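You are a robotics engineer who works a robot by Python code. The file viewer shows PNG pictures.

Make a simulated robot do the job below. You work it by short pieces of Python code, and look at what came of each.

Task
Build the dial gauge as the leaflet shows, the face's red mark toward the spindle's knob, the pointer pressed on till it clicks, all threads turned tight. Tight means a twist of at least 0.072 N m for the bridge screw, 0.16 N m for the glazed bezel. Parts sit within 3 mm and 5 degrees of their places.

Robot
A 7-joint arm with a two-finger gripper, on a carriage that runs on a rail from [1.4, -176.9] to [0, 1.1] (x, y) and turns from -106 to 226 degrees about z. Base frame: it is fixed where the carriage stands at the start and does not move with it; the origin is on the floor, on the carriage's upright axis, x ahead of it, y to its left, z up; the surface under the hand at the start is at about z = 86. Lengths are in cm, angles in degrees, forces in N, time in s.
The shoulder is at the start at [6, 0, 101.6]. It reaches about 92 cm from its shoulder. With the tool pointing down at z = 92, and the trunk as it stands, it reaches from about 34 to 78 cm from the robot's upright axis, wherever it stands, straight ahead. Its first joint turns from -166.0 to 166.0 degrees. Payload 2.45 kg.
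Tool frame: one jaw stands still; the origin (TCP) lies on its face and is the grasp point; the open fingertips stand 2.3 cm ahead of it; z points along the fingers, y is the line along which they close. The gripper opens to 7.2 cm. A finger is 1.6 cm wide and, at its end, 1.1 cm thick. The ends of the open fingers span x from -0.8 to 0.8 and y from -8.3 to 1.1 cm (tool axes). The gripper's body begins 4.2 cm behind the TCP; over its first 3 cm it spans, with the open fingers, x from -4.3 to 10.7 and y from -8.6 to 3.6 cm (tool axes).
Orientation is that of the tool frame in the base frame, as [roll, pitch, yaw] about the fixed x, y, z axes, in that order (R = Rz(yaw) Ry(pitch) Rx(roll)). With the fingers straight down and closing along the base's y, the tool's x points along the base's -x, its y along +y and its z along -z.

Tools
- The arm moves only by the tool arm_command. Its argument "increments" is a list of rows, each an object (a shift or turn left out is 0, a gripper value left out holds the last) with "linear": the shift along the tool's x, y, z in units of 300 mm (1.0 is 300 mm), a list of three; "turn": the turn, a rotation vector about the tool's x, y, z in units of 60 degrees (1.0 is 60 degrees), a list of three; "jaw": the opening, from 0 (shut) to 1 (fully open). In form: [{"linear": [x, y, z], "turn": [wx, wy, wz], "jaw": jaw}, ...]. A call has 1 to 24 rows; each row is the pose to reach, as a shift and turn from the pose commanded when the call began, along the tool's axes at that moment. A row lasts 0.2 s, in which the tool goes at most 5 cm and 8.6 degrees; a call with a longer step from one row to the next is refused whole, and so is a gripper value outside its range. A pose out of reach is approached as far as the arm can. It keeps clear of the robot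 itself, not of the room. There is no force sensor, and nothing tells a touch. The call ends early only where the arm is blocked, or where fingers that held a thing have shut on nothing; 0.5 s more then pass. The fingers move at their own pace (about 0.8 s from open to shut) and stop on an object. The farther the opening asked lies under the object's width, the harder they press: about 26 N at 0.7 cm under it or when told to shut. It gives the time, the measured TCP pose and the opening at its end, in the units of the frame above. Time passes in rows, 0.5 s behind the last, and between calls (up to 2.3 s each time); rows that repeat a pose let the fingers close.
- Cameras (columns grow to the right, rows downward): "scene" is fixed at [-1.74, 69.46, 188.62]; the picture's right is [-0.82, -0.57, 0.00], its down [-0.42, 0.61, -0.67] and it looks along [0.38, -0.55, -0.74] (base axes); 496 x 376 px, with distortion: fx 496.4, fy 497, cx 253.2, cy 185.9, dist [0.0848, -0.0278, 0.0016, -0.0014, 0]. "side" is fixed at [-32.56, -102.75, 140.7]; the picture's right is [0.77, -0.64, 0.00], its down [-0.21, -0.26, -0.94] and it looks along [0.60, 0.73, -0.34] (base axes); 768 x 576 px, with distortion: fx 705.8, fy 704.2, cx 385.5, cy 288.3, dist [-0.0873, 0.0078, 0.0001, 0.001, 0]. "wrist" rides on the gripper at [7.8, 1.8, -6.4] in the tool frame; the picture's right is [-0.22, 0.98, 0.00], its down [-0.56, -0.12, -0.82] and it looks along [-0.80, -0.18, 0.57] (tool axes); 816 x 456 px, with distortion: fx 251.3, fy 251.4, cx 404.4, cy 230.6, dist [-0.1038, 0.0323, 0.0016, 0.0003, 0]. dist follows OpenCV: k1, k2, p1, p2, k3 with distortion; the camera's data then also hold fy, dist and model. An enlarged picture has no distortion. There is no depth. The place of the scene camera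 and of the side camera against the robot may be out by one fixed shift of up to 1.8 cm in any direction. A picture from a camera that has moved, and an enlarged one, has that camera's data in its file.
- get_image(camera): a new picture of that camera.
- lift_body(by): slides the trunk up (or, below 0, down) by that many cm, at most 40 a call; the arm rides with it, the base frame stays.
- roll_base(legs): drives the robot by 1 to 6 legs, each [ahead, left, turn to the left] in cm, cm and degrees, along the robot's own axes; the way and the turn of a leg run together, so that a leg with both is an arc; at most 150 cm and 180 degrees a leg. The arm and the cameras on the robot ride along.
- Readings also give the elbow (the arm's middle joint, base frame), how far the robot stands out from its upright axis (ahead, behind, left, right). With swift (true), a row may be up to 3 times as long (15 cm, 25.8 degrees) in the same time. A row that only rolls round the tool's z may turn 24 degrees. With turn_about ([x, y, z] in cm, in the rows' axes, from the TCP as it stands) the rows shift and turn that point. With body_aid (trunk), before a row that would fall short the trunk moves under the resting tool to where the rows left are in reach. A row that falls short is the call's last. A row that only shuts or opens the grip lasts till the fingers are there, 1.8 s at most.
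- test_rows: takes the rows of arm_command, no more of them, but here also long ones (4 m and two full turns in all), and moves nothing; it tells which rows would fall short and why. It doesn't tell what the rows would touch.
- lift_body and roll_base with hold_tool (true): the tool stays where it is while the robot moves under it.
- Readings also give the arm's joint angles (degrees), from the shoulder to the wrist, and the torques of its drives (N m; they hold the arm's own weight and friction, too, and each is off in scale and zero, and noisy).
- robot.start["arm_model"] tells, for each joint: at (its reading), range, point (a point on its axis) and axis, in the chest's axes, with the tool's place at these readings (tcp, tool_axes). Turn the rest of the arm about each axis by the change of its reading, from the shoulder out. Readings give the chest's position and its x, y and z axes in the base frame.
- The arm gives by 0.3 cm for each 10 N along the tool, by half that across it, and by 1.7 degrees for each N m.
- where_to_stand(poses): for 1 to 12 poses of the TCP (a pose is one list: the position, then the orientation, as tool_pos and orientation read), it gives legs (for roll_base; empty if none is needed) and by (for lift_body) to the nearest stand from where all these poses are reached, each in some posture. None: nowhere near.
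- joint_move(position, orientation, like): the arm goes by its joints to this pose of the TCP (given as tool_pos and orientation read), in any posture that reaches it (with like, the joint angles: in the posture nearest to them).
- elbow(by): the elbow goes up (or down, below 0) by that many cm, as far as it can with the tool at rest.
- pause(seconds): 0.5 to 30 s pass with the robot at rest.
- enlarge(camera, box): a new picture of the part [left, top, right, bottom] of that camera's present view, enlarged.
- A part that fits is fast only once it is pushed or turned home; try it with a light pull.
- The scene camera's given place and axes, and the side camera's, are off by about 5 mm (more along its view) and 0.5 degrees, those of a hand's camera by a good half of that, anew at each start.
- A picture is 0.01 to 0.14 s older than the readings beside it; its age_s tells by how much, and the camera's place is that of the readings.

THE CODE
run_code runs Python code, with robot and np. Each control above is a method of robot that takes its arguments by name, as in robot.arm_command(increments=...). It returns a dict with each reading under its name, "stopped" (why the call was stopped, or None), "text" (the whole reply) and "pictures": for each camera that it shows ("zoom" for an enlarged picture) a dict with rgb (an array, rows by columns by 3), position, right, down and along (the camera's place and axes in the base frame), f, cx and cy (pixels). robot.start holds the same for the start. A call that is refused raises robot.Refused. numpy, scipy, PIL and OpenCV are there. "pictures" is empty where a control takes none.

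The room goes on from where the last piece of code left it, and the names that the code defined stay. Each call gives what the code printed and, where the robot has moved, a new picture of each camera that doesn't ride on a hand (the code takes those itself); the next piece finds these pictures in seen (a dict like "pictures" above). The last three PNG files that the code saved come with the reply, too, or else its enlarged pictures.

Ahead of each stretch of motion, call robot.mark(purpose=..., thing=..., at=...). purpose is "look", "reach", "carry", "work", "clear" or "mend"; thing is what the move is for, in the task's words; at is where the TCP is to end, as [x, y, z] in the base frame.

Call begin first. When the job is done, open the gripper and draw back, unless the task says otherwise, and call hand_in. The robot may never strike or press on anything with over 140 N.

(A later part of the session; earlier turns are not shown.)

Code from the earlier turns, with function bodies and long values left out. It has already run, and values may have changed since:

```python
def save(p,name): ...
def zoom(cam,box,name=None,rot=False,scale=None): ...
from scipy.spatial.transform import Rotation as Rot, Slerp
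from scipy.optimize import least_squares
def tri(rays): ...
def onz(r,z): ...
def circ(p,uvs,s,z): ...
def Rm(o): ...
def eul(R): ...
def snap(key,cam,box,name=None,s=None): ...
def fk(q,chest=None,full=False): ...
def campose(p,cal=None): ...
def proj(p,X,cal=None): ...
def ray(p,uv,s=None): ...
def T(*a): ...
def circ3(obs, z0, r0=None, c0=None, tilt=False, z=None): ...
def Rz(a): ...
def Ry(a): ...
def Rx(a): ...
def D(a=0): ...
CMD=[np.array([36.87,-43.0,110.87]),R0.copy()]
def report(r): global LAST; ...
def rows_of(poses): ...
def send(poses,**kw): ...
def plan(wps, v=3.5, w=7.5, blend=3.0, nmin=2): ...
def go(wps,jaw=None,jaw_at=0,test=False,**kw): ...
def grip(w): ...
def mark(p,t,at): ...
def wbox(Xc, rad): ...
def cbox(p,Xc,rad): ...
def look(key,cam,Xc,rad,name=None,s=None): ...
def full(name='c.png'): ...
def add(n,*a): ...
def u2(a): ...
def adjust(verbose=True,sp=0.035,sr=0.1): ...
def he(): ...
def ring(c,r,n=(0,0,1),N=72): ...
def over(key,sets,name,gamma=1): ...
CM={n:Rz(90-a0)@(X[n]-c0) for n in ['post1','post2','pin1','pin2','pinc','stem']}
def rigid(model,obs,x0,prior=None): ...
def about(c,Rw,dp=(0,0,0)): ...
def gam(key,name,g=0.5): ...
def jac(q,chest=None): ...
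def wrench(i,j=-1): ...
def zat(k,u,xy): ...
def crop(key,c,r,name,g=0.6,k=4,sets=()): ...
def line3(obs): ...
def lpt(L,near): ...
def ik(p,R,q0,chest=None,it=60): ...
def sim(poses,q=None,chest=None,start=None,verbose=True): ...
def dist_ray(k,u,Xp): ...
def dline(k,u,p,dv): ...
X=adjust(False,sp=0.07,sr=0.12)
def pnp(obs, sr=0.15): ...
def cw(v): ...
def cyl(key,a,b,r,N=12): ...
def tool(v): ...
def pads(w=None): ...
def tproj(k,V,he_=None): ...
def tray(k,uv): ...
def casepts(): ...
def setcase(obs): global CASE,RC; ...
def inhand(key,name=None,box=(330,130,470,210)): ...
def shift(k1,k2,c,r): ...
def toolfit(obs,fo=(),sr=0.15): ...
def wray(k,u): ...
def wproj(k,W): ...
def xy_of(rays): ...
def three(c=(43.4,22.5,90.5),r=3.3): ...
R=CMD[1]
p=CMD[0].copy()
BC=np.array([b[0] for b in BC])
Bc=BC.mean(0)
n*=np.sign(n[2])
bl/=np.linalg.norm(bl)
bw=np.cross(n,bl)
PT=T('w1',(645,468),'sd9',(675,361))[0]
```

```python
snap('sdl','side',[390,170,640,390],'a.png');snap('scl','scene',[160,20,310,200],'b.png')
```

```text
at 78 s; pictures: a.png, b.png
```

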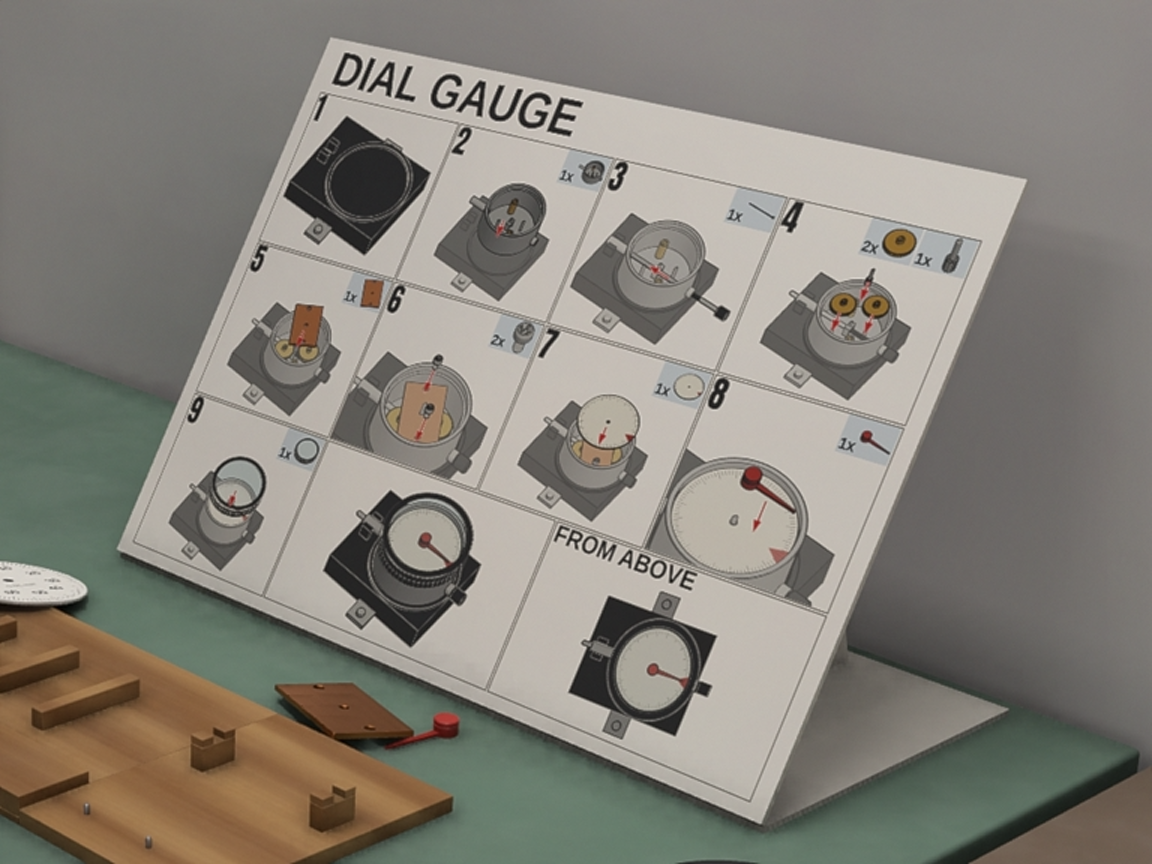

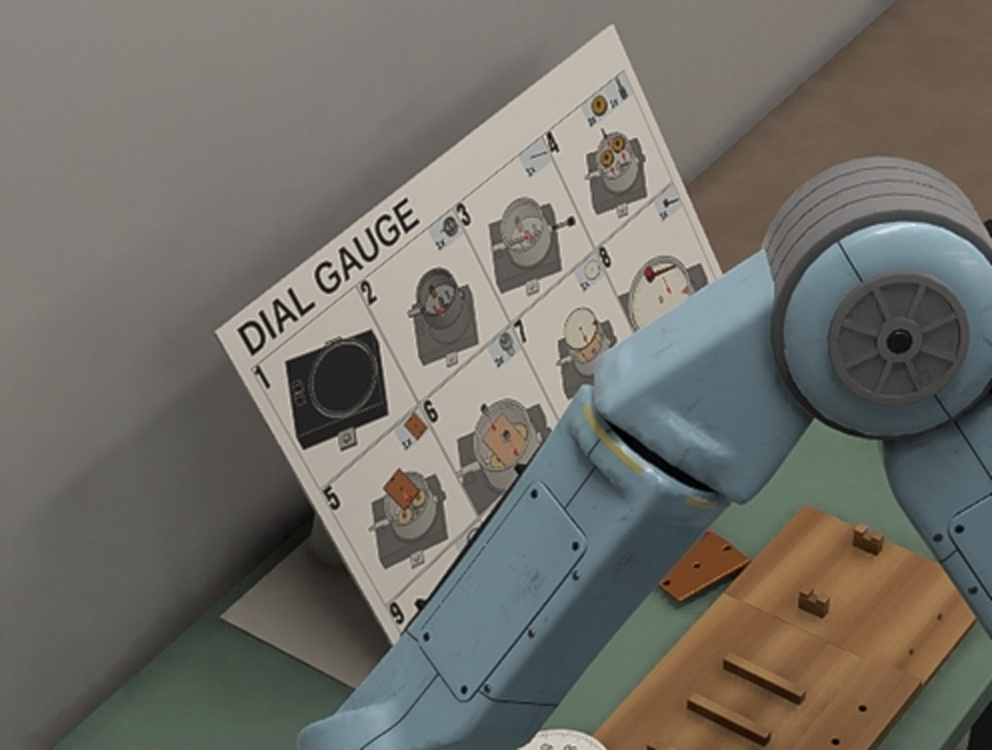

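```python
LT=[T('sdl',(331,37),'scl',(215,331))[0],T('sdl',(1026,179),'scl',(611,24))[0]];print(LT)
Lp=np.array(LT+[X['leaf1'],X['leaf2']]);Lc=Lp.mean(0);Ln=np.linalg.svd(Lp-Lc)[2][-1];Ln*=-np.sign(Ln[0]);print(Ln)
BODY={'body':[(x,y,z) for x in(-2.1,2.1) for y in(-8.6,3.6) for z in(-4.2,-7.5)],'box':[(-4.3,y,z) for y in(-1.8,1.8) for z in(-4.2,-9)],
 'cam':[(x,y,z) for x in(7,10.7) for y in(0,3.7) for z in(-4.8,-9)],'wrist':[(7*np.cos(t),7*np.sin(t),z) for t in np.linspace(0,6.28,13) for z in(-13,-24)]}
def clear(p,R): return {k:round(float(((np.array(p)+np.array(v)@R.T-Lc)@Ln).min()),1) for k,v in BODY.items()}
bl-=n*(bl@n);bl/=np.linalg.norm(bl);bw=np.cross(n,bl);Bn=n.copy()
RB=np.c_[-bl,bw,-Bn];print(np.linalg.det(RB))
B0=X['br_c']+0.025*bl+0.02*bw-0.02*Bn
gB=B0+2.1*bw+Bn*(2.3-0.22)
print(gB,clear(gB,RB),[ (gB+RB@np.array(v)).round(2) for v in [(-.8,-4.15-1.1,2.3),(-.8,-4.6-1.1,2.3),(.8,1.1,2.3),(.8,0.7,2.3)]])
for a in (-7,83,173,-97): print(a,clear(X['ptr']+[0,0,1.8]+D(a)@np.array([0,.55,0]),D(a)))
print(zat('sd24',(456,496),BC[0]),zat('sd24',(456,523),BC[0]),zat('sd24',(805,487),BC[3]),zat('sd24',(804,512),BC[3]))
print('ptr',zat('sd24',(946,432),X['ptr']),zat('sd24',(942,497),X['ptr']),dist_ray('sd24',(1002,440),X['ptr']),dist_ray('sd24',(890,430),X['ptr']),zat('sd24',(973,838),X['tray1']))
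```

```text
[array([ 72.847,   1.778, 112.52 ]), array([ 73.209, -40.134, 112.487])]
[-0.865 -0.007  0.502]
1.0
[ 50.851 -20.055  88.959] {'body': 0.8, 'box': 6.1, 'cam': 11.4, 'wrist': 6.0} [array([ 55.72, -21.01,  85.98]), array([ 56.14, -21.15,  85.92]), array([ 49.25, -20.45,  86.85]), array([ 49.63, -20.58,  86.8 ])]
-7 {'body': 3.2, 'box': 1.6, 'cam': 11.3, 'wrist': 3.9}
83 {'body': -1.6, 'box': 4.0, 'cam': 7.1, 'wrist': 4.4}
173 {'body': 2.8, 'box': 9.1, 'cam': -3.3, 'wrist': 4.0}
-97 {'body': 1.7, 'box': 4.0, 'cam': 1.0, 'wrist': 3.4}
[ 49.583 -23.082  87.011] [ 49.591 -23.09   86.7  ] [ 53.473 -24.428  86.457] [ 53.475 -24.43   86.165]
ptr [ 55.219 -24.81   86.724] [ 55.217 -24.807  85.963] 0.599893721456066 0.5859718212340657 [ 49.69 -30.37  85.85]
at 78 s; pictures: none, as the robot has not moved
```

```python
R=CMD[1];p=CMD[0].copy()
mark('clear','pinion',p+[0,0,4])
send([[p+[0,0,0.2],R,1.3],[p+[0,0,0.22],R,1.3]])
mark('reach','bridge',gB)
hv=gB+0.22*bw+1.1*Bn
go([(p+[-0.3,0,0.7],R),(p+[-0.3,0,4.5],R),(hv+[-1,0,6.5],RB),(hv,RB)],jaw=4.65,jaw_at=0.3,v=4.0,blend=2.5)
look('w31','wrist',X['br_c'],4.2,'a.png');look('sd25','side',(52.5,-22,87),4.5,'b.png');look('sc26','scene',(43.4,22.6,90.5),4.5,'c.png')
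```

```text
t 79.2 pos [43.36 22.47 93.41] err [ 0.07  0.01 -0.02] rot [ 0.  -0.3  0.2] w 1.3 
   q [-4.4, 31.1, 34.8, 118.3, -40.0, 45.0, -43.9] tau [-0.09, -22.4, 3.24, -7.78, 0.03, -0.23, -0.06] chest [-0.0, 0.05, 101.54]
t 82.8 pos [ 50.79 -20.1   90.01] err [-0.   -0.12 -0.07] rot [-0.   -0.01  0.3 ] w 4.69 
   q [39.8, 40.5, 24.1, 103.4, -39.4, 57.0, -88.8] tau [-0.3, -27.0, 2.88, -8.15, 0.08, -0.09, -0.05] chest [-0.0, 0.05, 101.53]
at 83 s; pictures: scene, side, a.png, b.png, c.png
```

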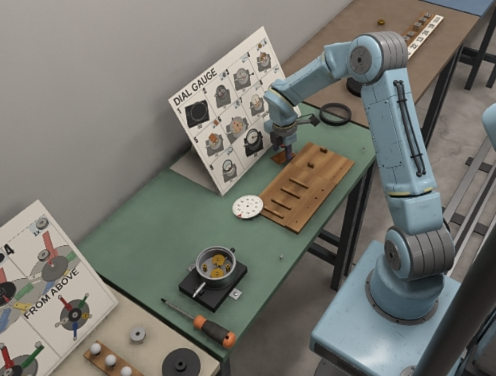

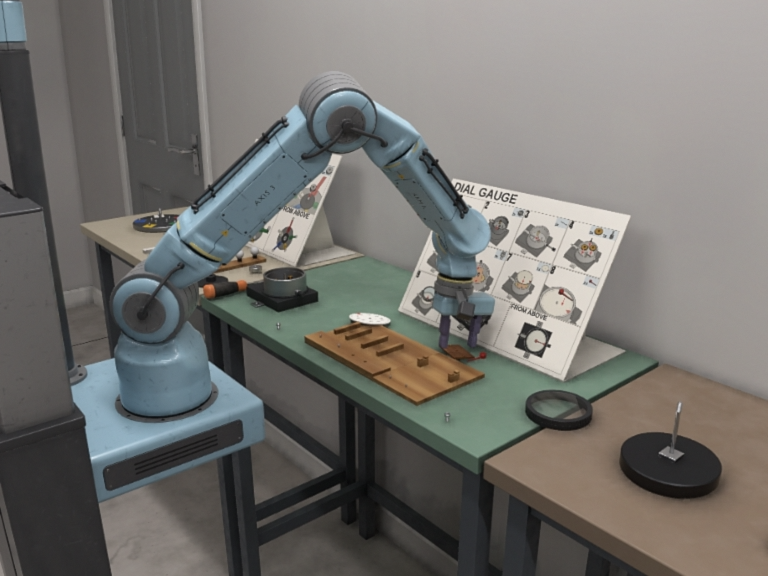

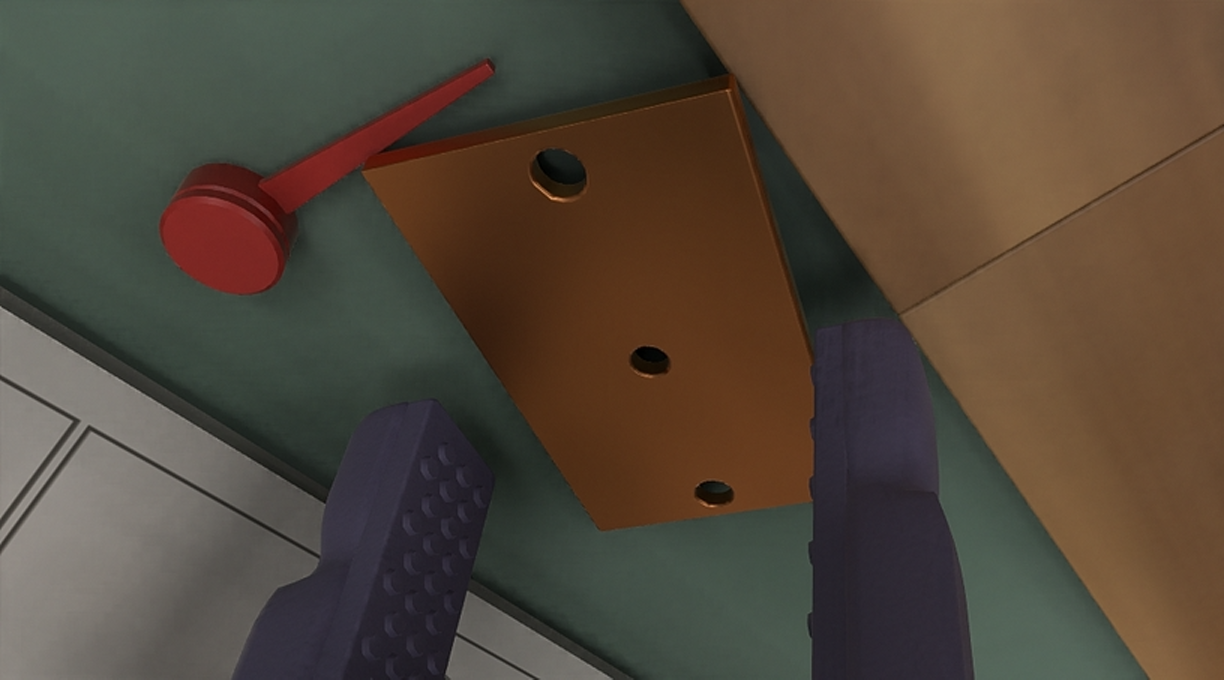

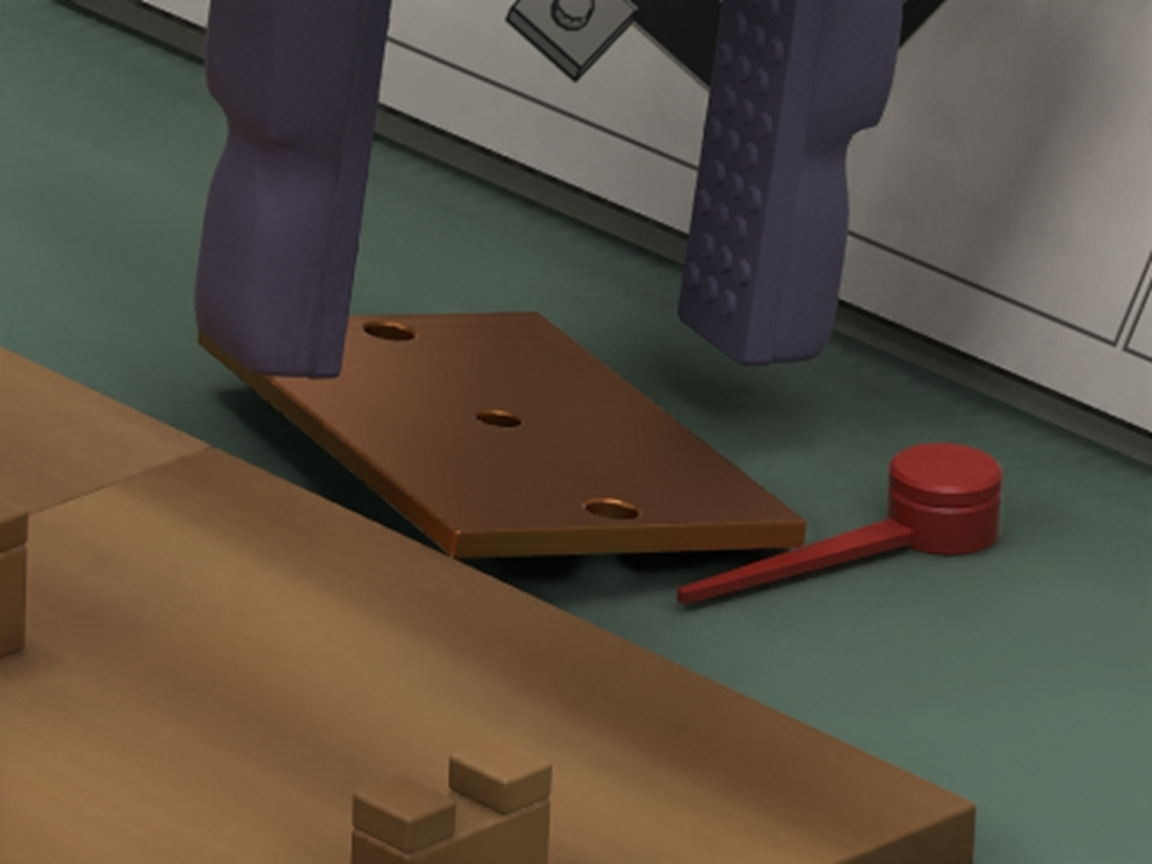

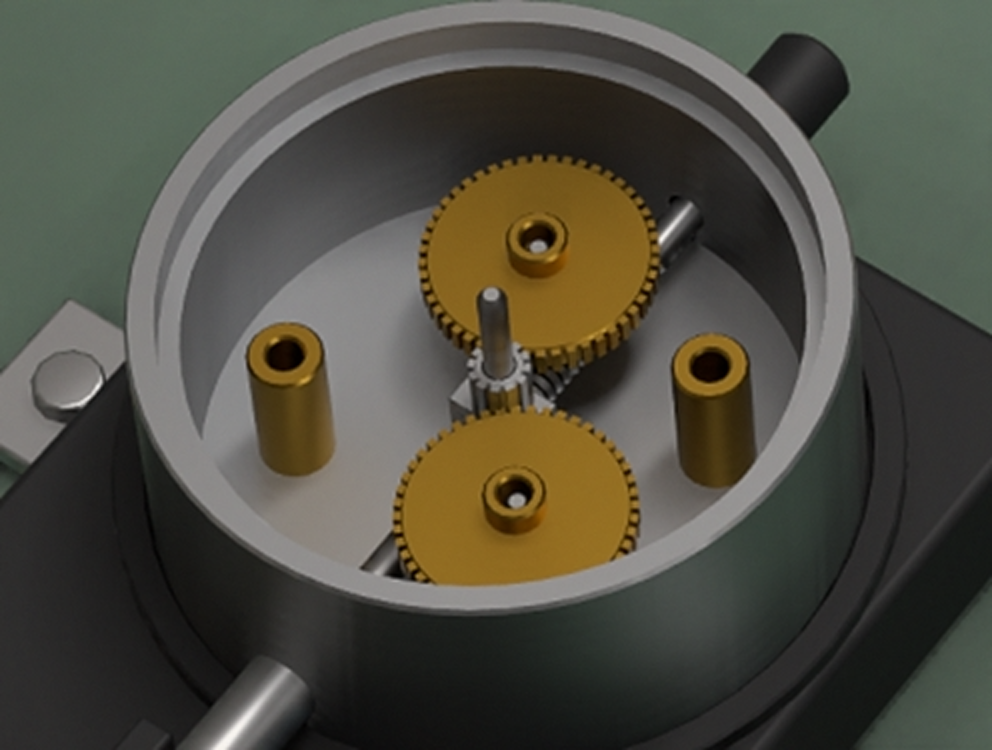

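```python
setcase([('post1','sc26',(285,354)),('post2','sc26',(710,365)),('pin2','sc26',(538,246)),('pin1','sc26',(516,500))])
TP,TR=toolfit([(X['br_c'],'w31',(650,361)),(X['br_h1'],'w31',(558,175)),(X['br_h2'],'w31',(714,493)),(X['ptr'],'w31',(223,244))],[((.745,.07,2.3),'sd25',(340,376)),((.745,-4.76,2.3),'sd25',(742,363)),((-.745,-4.76,2.3),'sd25',(677,316))])
h=TR.T@(B0-TP);print('centre',h,(BC-TP)@TR)
print([onz(tray('w31',u),h[2]) for u in [(363,170),(730,90),(599,531)]])
PT=tri([wray('w31',(491,67)),ray('sd25',(680,592))])[0];print('ptr tip',PT,np.degrees(np.arctan2(*(PT-X['ptr'])[1::-1])))
q=CMD[0]+TR@(h-np.array([0,-2.13,2.08]));R=CMD[1];print(q-gB)
go([(q+0.12*bw+0.35*Bn,R),(q,R)],v=0.5,blend=0.2)
look('sd26','side',(52.5,-22,87),4.5,'b.png');print(wrench(-2))
grip(3.65)
snap('h3','wrist',(230,60,460,230),'a.png');look('sd27','side',(52.5,-22,87),4.5,'c.png')
```

```text
CASE [43.461 22.511 88.44  -0.001  0.001  0.893] [-1.1 -1.2 -0.2  0.9 -0.5  0.7  1.8 -0.5]
tool [ 50.825 -19.991  90.001] vs cmd [ 0.033 -0.006 -0.076] [-0.009 -0.074  0.141] res [ 0.8  1.2  0.5  0.2  1.5  0.8 -1.8  0.2 -0.1 -1.6 -0.8  0.1  0.4 -0.6]
centre [ 0.013 -2.273  3.113] [[ 3.19  -0.199  3.135]
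 [-3.175 -0.221  3.128]
 [-3.163 -4.337  3.137]
 [ 3.181 -4.331  3.139]]
[array([ 3.241, -4.308,  3.113]), array([ 3.192, -0.227,  3.113]), array([-3.131, -4.414,  3.113])]
ptr tip [ 51.687 -24.34   86.129] 172.4829228784478
[-0.066  0.012  0.077]
t 84.0 pos [ 50.83 -20.08  89.15] err [ 0.05 -0.04  0.11] rot [-0.13 -0.08  0.3 ] w 4.69 
   q [39.5, 41.5, 23.7, 103.6, -39.6, 55.6, -87.9] tau [-0.34, -27.28, 3.0, -7.49, 0.12, 0.04, -0.1] chest [-0.0, 0.05, 101.53]
[ 2.41 -1.04 -0.68  0.08  0.29 -0.06]
t 85.1 pos [ 50.82 -20.07  89.15] err [ 0.04 -0.03  0.11] rot [-0.03 -0.11  0.2 ] w 4.17 
   q [39.6, 41.5, 23.7, 103.6, -39.5, 55.5, -87.9] tau [-0.02, -26.98, 3.17, -8.44, 0.02, -0.02, -0.06] chest [-0.0, 0.05, 101.53]
at 85 s; pictures: scene, side, b.png, a.png, c.png
```

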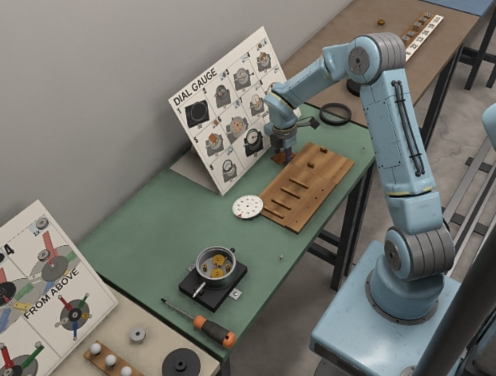

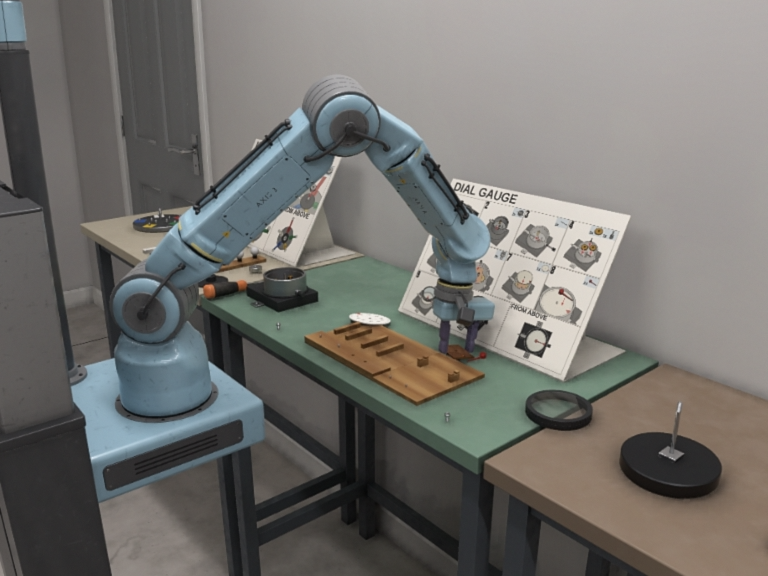

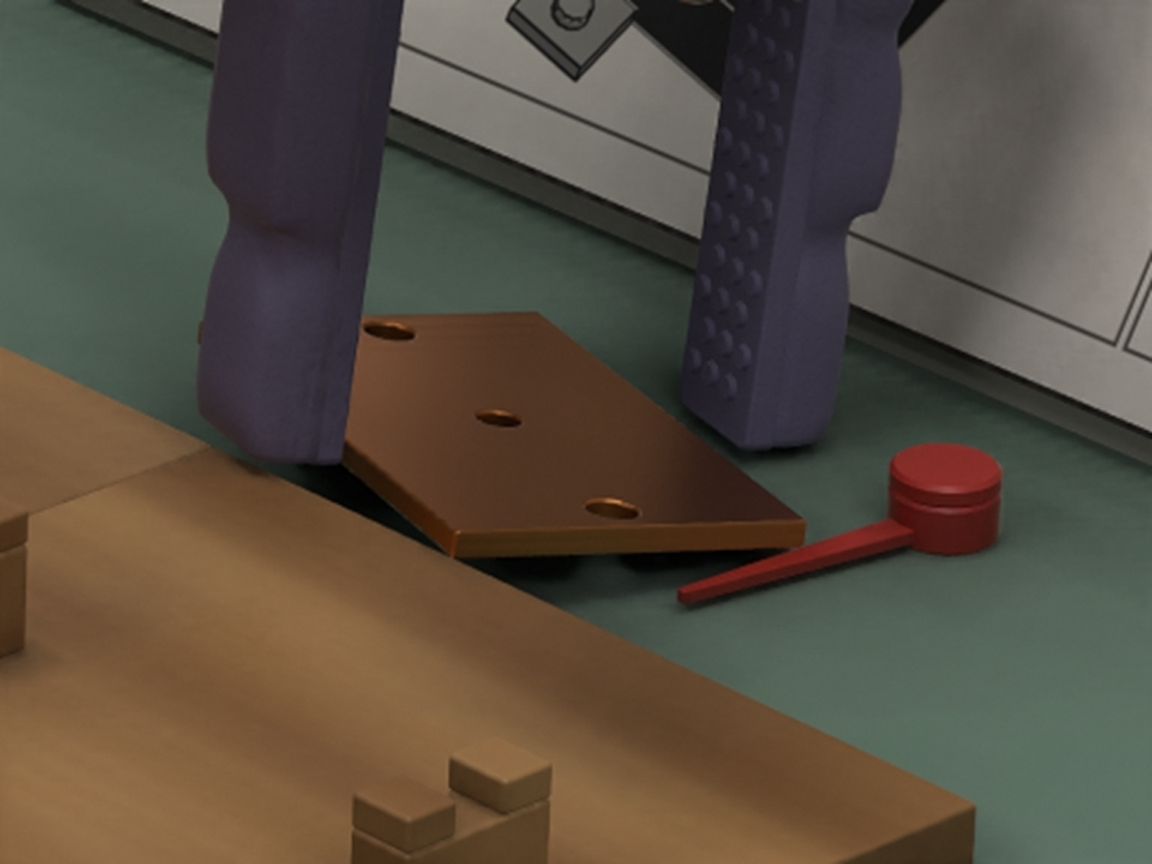

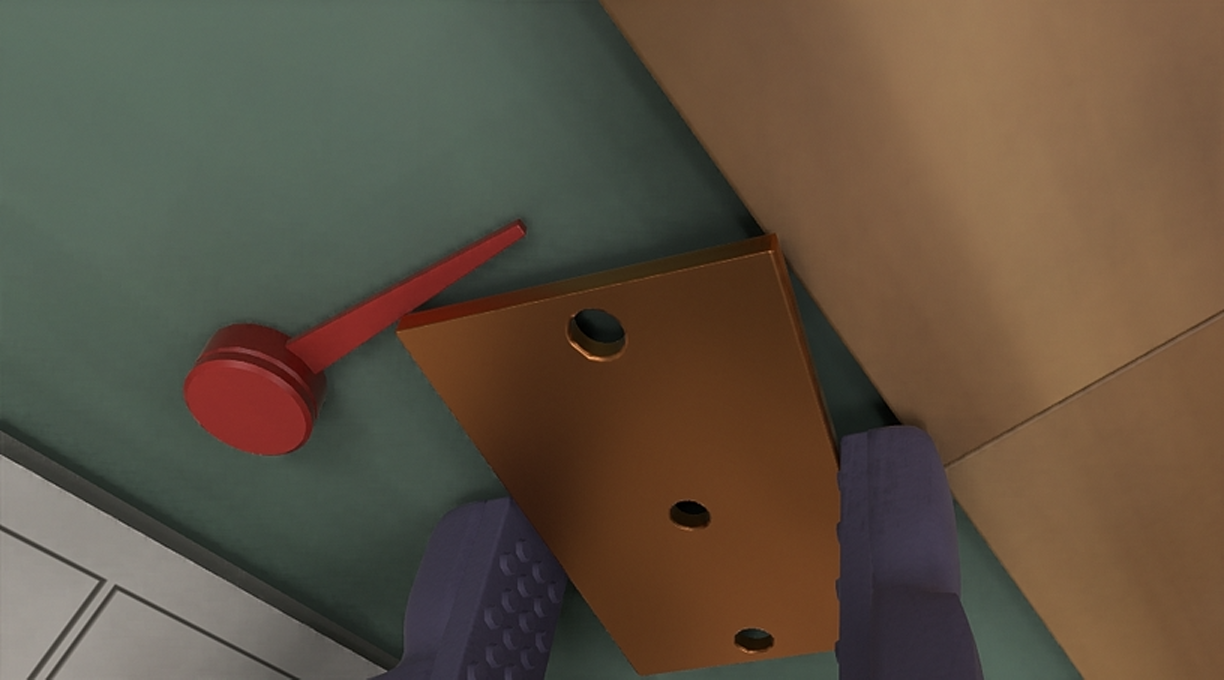

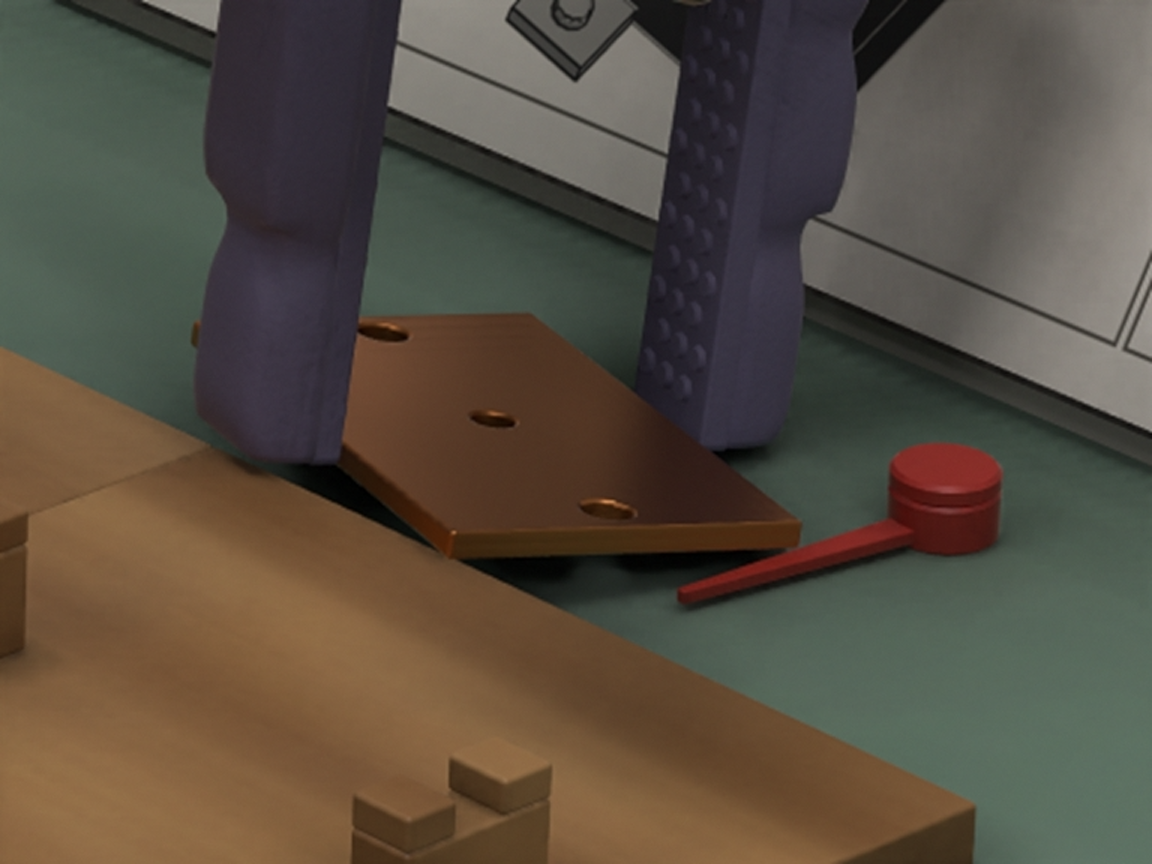

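```python
def trigid(obs,x0,prior):
    def f(x):
        R=Rot.from_rotvec(x[3:],degrees=True).as_matrix()
        return np.r_[np.ravel([tproj(k,x[:3]+R@np.array(n,float))-u for n,k,u in obs])/1.5,(x-x0)/np.array(prior)]
    s=least_squares(f,np.array(x0,float));print('in hand',s.x,(1.5*s.fun[:-6]).round(1));return s.x
xb=trigid([((0,0,0),'h3',(690,515)),((2.7,0,0),'h3',(597,335)),((-2.7,0,0),'h3',(754,640)),((3.19,-2.07,0.02),'h3',(397,332)),((3.19,2.07,0.02),'h3',(773,251)),((-3.19,-2.07,0.02),'h3',(637,676))],[0,-2.09,2.13,0,0,0],[.3,.1,.06,1,1,1])
p=CMD[0].copy();R=D(32.6)
tgt=cw(CM['pinc'])-R@np.array([xb[0],xb[1],0]);tgt[2]=0
mark('carry','bridge',tgt+[0,0,93.1])
go([(p+2*Bn,RB),(p+[-1,2,8],D(68)),(tgt+[0,0,97.5],R),(tgt+[0,0,95.1],R)],v=3.6,blend=2)
def three(c=(43.4,22.5,91.5),r=4):
    look('w','wrist',c,r,'a.png');look('sd','side',(43.5,22,92),3,'b.png');look('sc','scene',(43.4,22.5,91.5),4,'c.png')
three()
```

```text
in hand [ 0.009 -2.12   2.189 -0.038 -0.162  0.291] [-0.6  0.8  1.   0.5 -1.2  0.9 -1.1 -0.2  0.3 -0.7  1.7 -0.8]
t 89.0 pos [42.26 24.31 95.14] err [-0.07  0.    0.04] rot [-0.16  0.25  0.3 ] w 4.17 
   q [-14.4, 27.3, 24.9, 117.0, -29.4, 45.9, 5.6] tau [-0.36, -22.24, 2.19, -8.71, -0.07, 0.07, -0.09] chest [-0.01, 0.05, 101.6]
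at 89 s; pictures: scene, side, a.png, b.png, c.png
```

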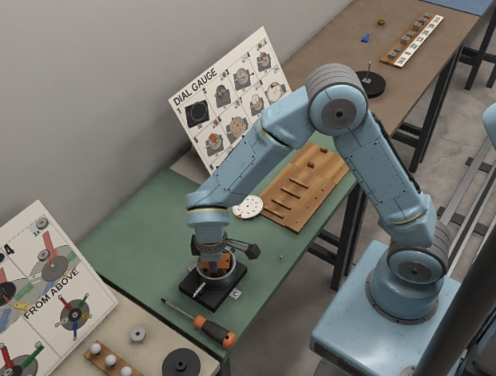

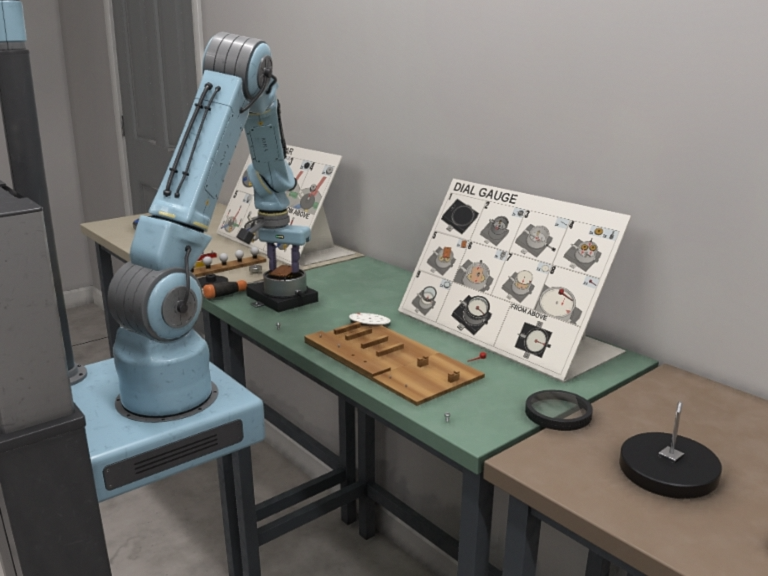

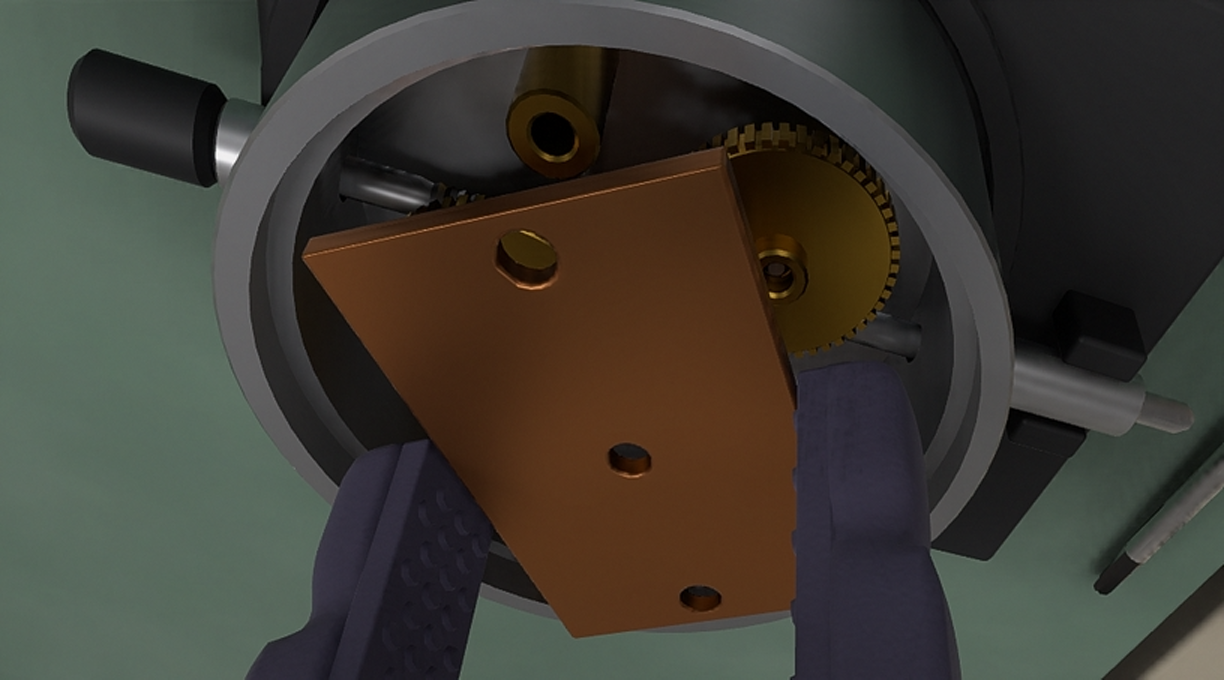

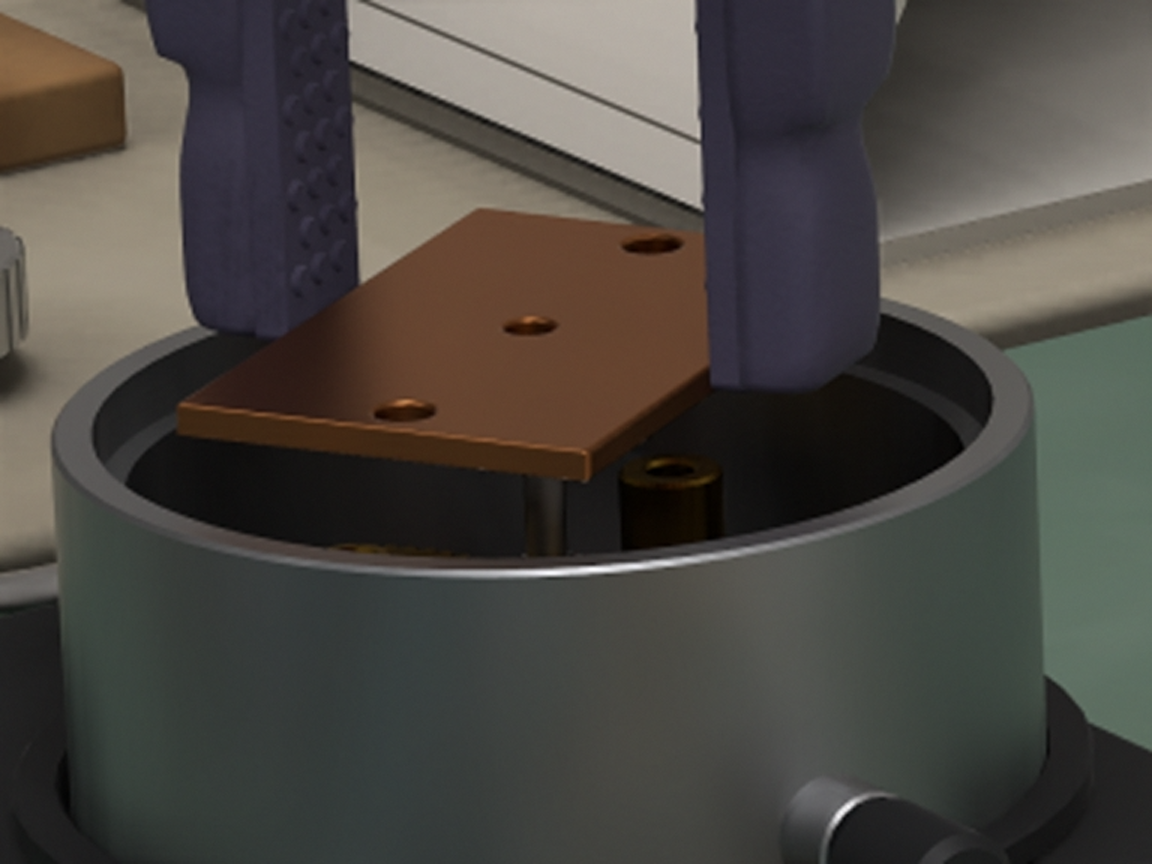

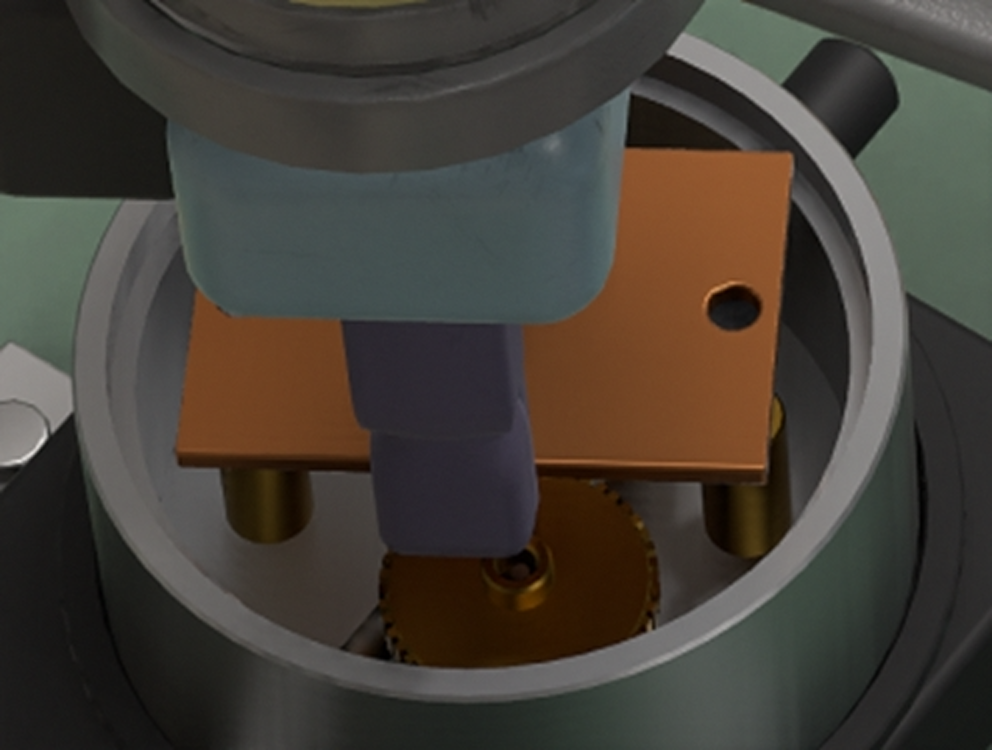

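```python
BM={'c':(0,0,0),'h1':(2.7,0,0),'h2':(-2.7,0,0),'a':(-3.19,2.07,-.02),'b':(-3.19,-2.07,-.02),'d':(3.19,2.07,-.02)};BM={k:np.array(v,float) for k,v in BM.items()}
xb_,res=rigid(BM,[('c','sd',(530,326)),('h1','sd',(652,244)),('h2','sd',(404,410)),('a','sd',(179,406)),('b','sd',(586,452)),('d','sd',(477,208)),('h2','sc',(732,306)),('a','sc',(766,470)),('b','sc',(792,153)),('d','sc',(177,455))],np.array([43.4,22.5,92.9,0,0,32.6]))
print(xb_,res)
tipz=zat('sc26',(491,294),cw(CM['pinc']));print('shaft tip',tipz,onz(ray('sc26',(491,294)),92.27),zat('sd',(545,500),cw(CM['pinc'])),cw(CM['pinc']))
d=cw(CM['post1'])-cw(CM['post2']);print(np.degrees(np.arctan2(d[1],d[0])))
TP,TR=toolfit([(cw(CM['post2']),'w',(552,135)),(cw(CM['pin1']),'w',(777,269))],[((.745,.07,2.3),'sd',(286,337)),((.745,-4.24,2.3),'sd',(711,386))])
print(TP+TR@xb[:3])
```

```text
[43.373 22.576 92.967  0.177  0.15  32.806] [-0.1 -0.2 -0.7 -0.5  0.5  0.8 -0.8 -0.4  0.3 -0.3 -0.8  1.5  1.5  0.9 -1.  -0.7 -0.7 -0.2 -0.8 -1.8]
shaft tip [43.452 22.503 92.137] [43.391 22.569 92.27 ] [43.429 22.538 91.235] [43.466 22.516 90.4  ]
32.58402677465817
tool [42.28  24.353 95.132] vs cmd [-0.051  0.046  0.032] [0.003 0.154 0.157] res [ 2.3  1.3 -2.6 -2.4  2.9  2.  -2.9 -1.1]
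[43.414 22.565 92.94 ]
at 89 s; pictures: none, as the robot has not moved
```

```python
p,R=about(xb_[:3],Rz(-0.15),(0.05,-0.04,0))
go([(p+[0,0,-0.2],R),(p+[0,0,-0.85],R)],v=0.3,blend=0.1)
print(wrench(-2));three()
```

```text
t 90.3 pos [42.45 24.22 94.33] err [ 0.06 -0.05  0.08] rot [ 0.15  0.33 -0.05] w 4.17 
   q [-14.7, 28.2, 24.3, 117.3, -29.6, 44.4, 6.7] tau [0.42, -22.38, 2.69, -8.48, 0.0, 0.08, -0.04] chest [0.01, 0.05, 101.6]
[ 1.29  0.66 -0.44 -0.21  0.18  0.04]
at 90 s; pictures: scene, side, a.png, b.png, c.png
```

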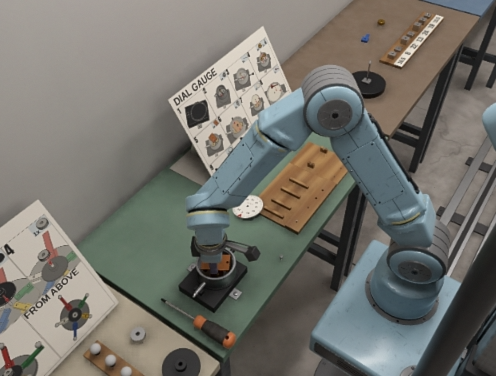

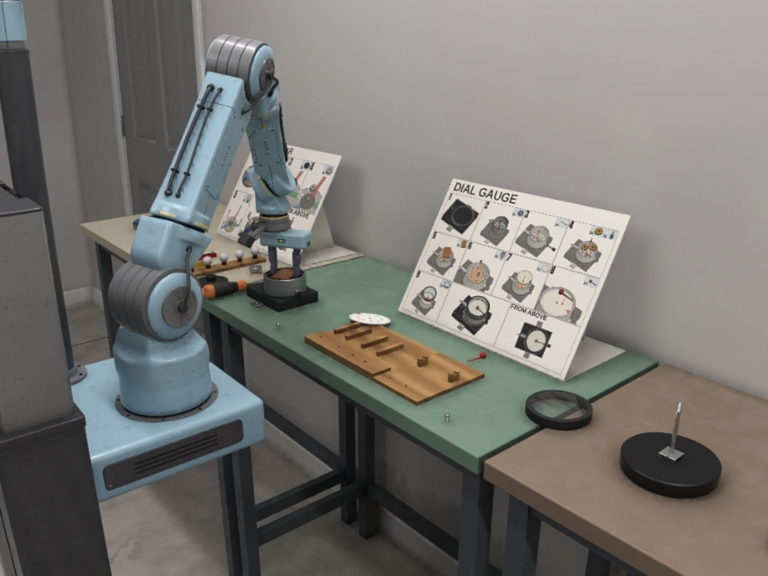

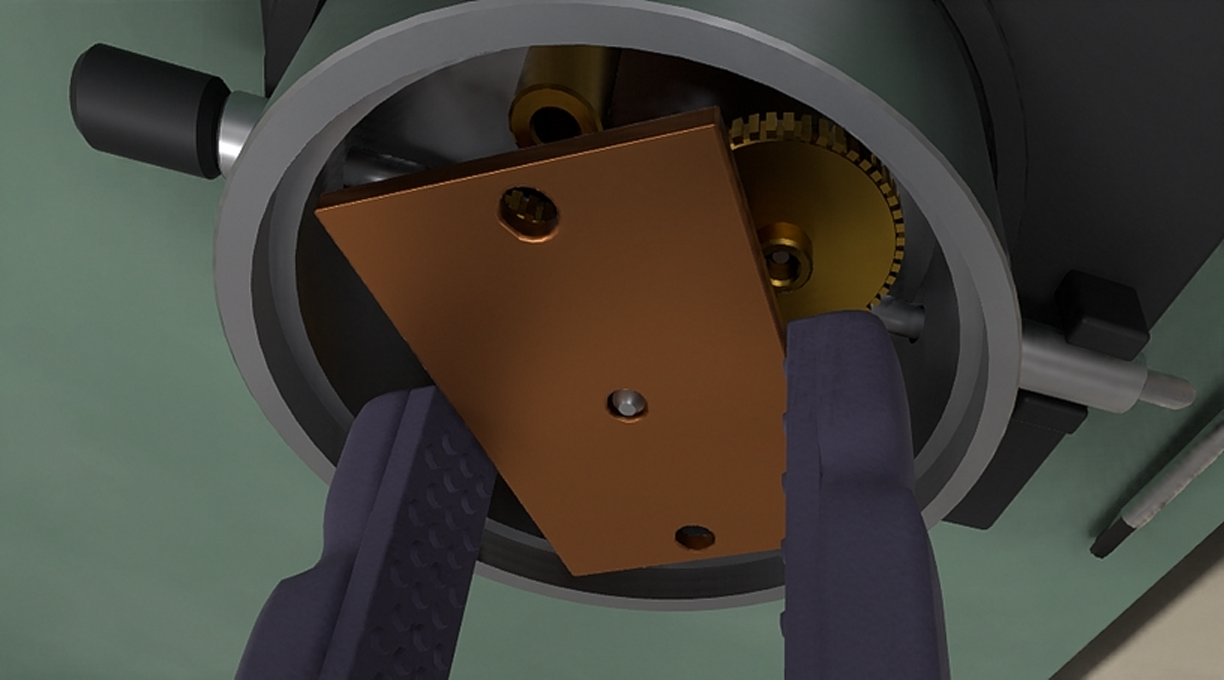

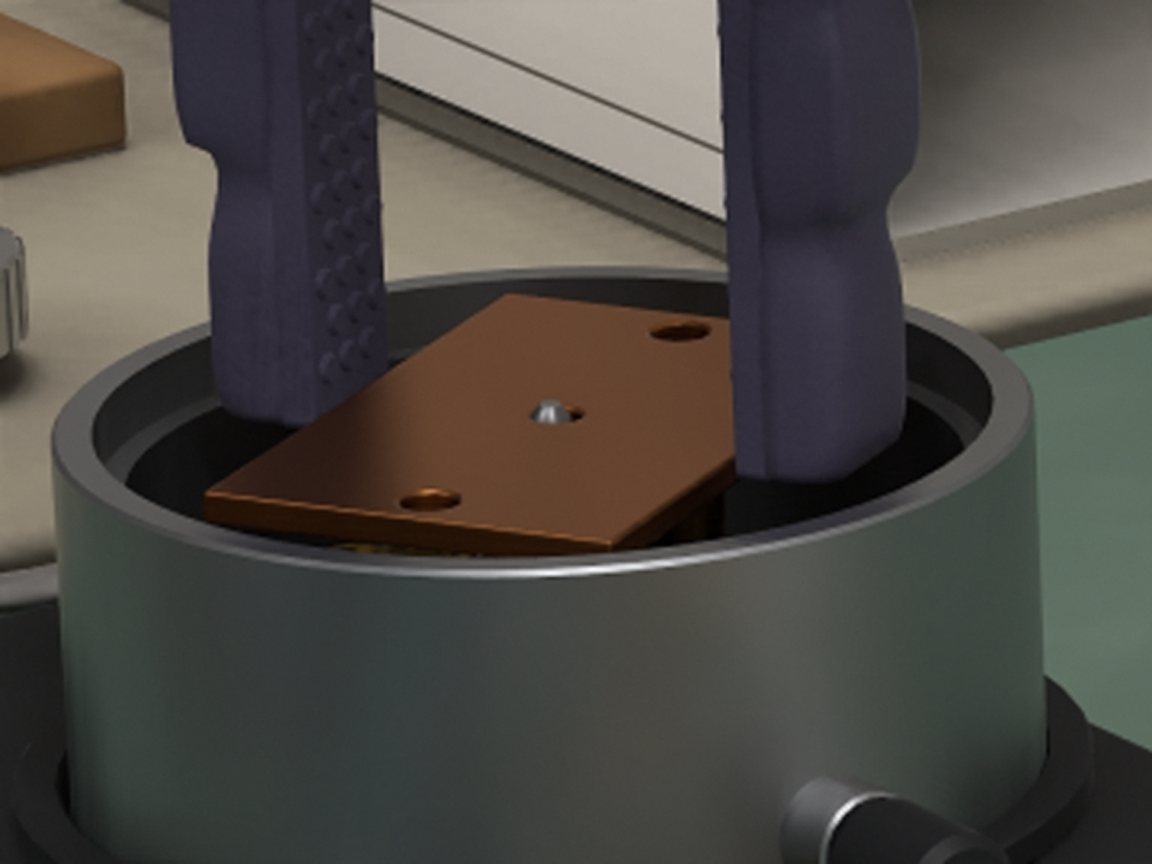

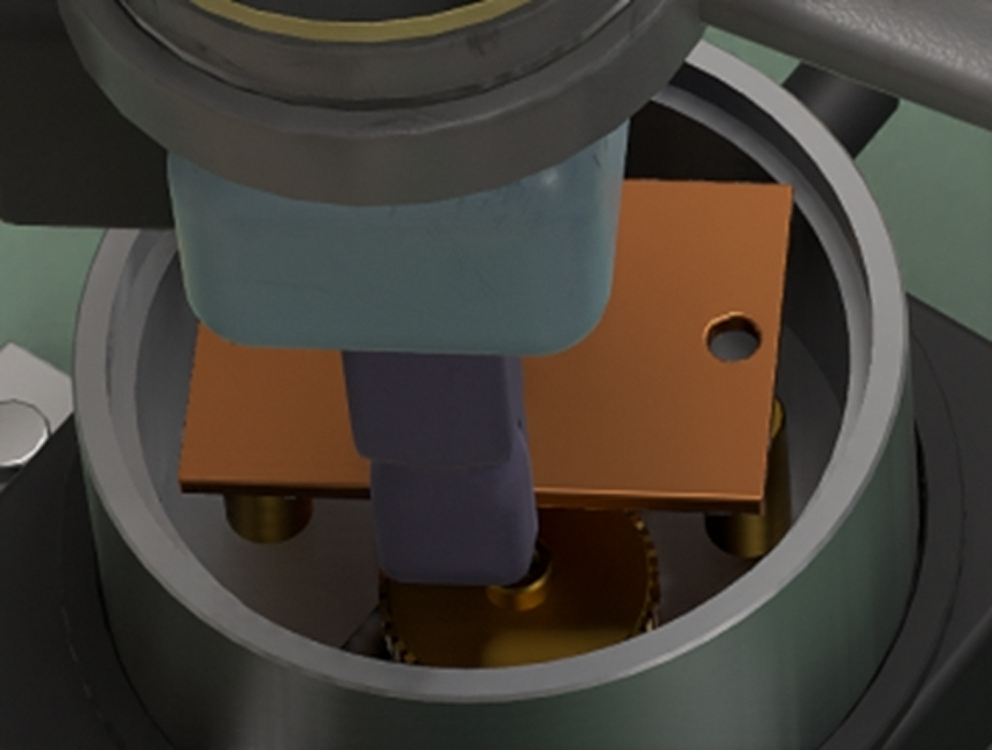

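```python
p=CMD[0]+[-0.015,0.01,0];R=CMD[1]
go([(p+[0,0,-1.08],R)],v=0.35)
print(wrench(-2));three()
```

```text
t 91.4 pos [42.47 24.31 93.15] err [ 0.1   0.03 -0.02] rot [ 0.12  0.19 -0.05] w 4.17 
   q [-15.4, 29.4, 23.5, 117.6, -30.0, 42.6, 8.1] tau [0.56, -21.4, 1.99, -8.47, -0.21, 0.02, -0.05] chest [-0.0, 0.05, 101.6]
[-1.86 -0.26  2.51  0.27 -0.07 -0.01]
at 92 s; pictures: scene, side, a.png, b.png, c.png
```

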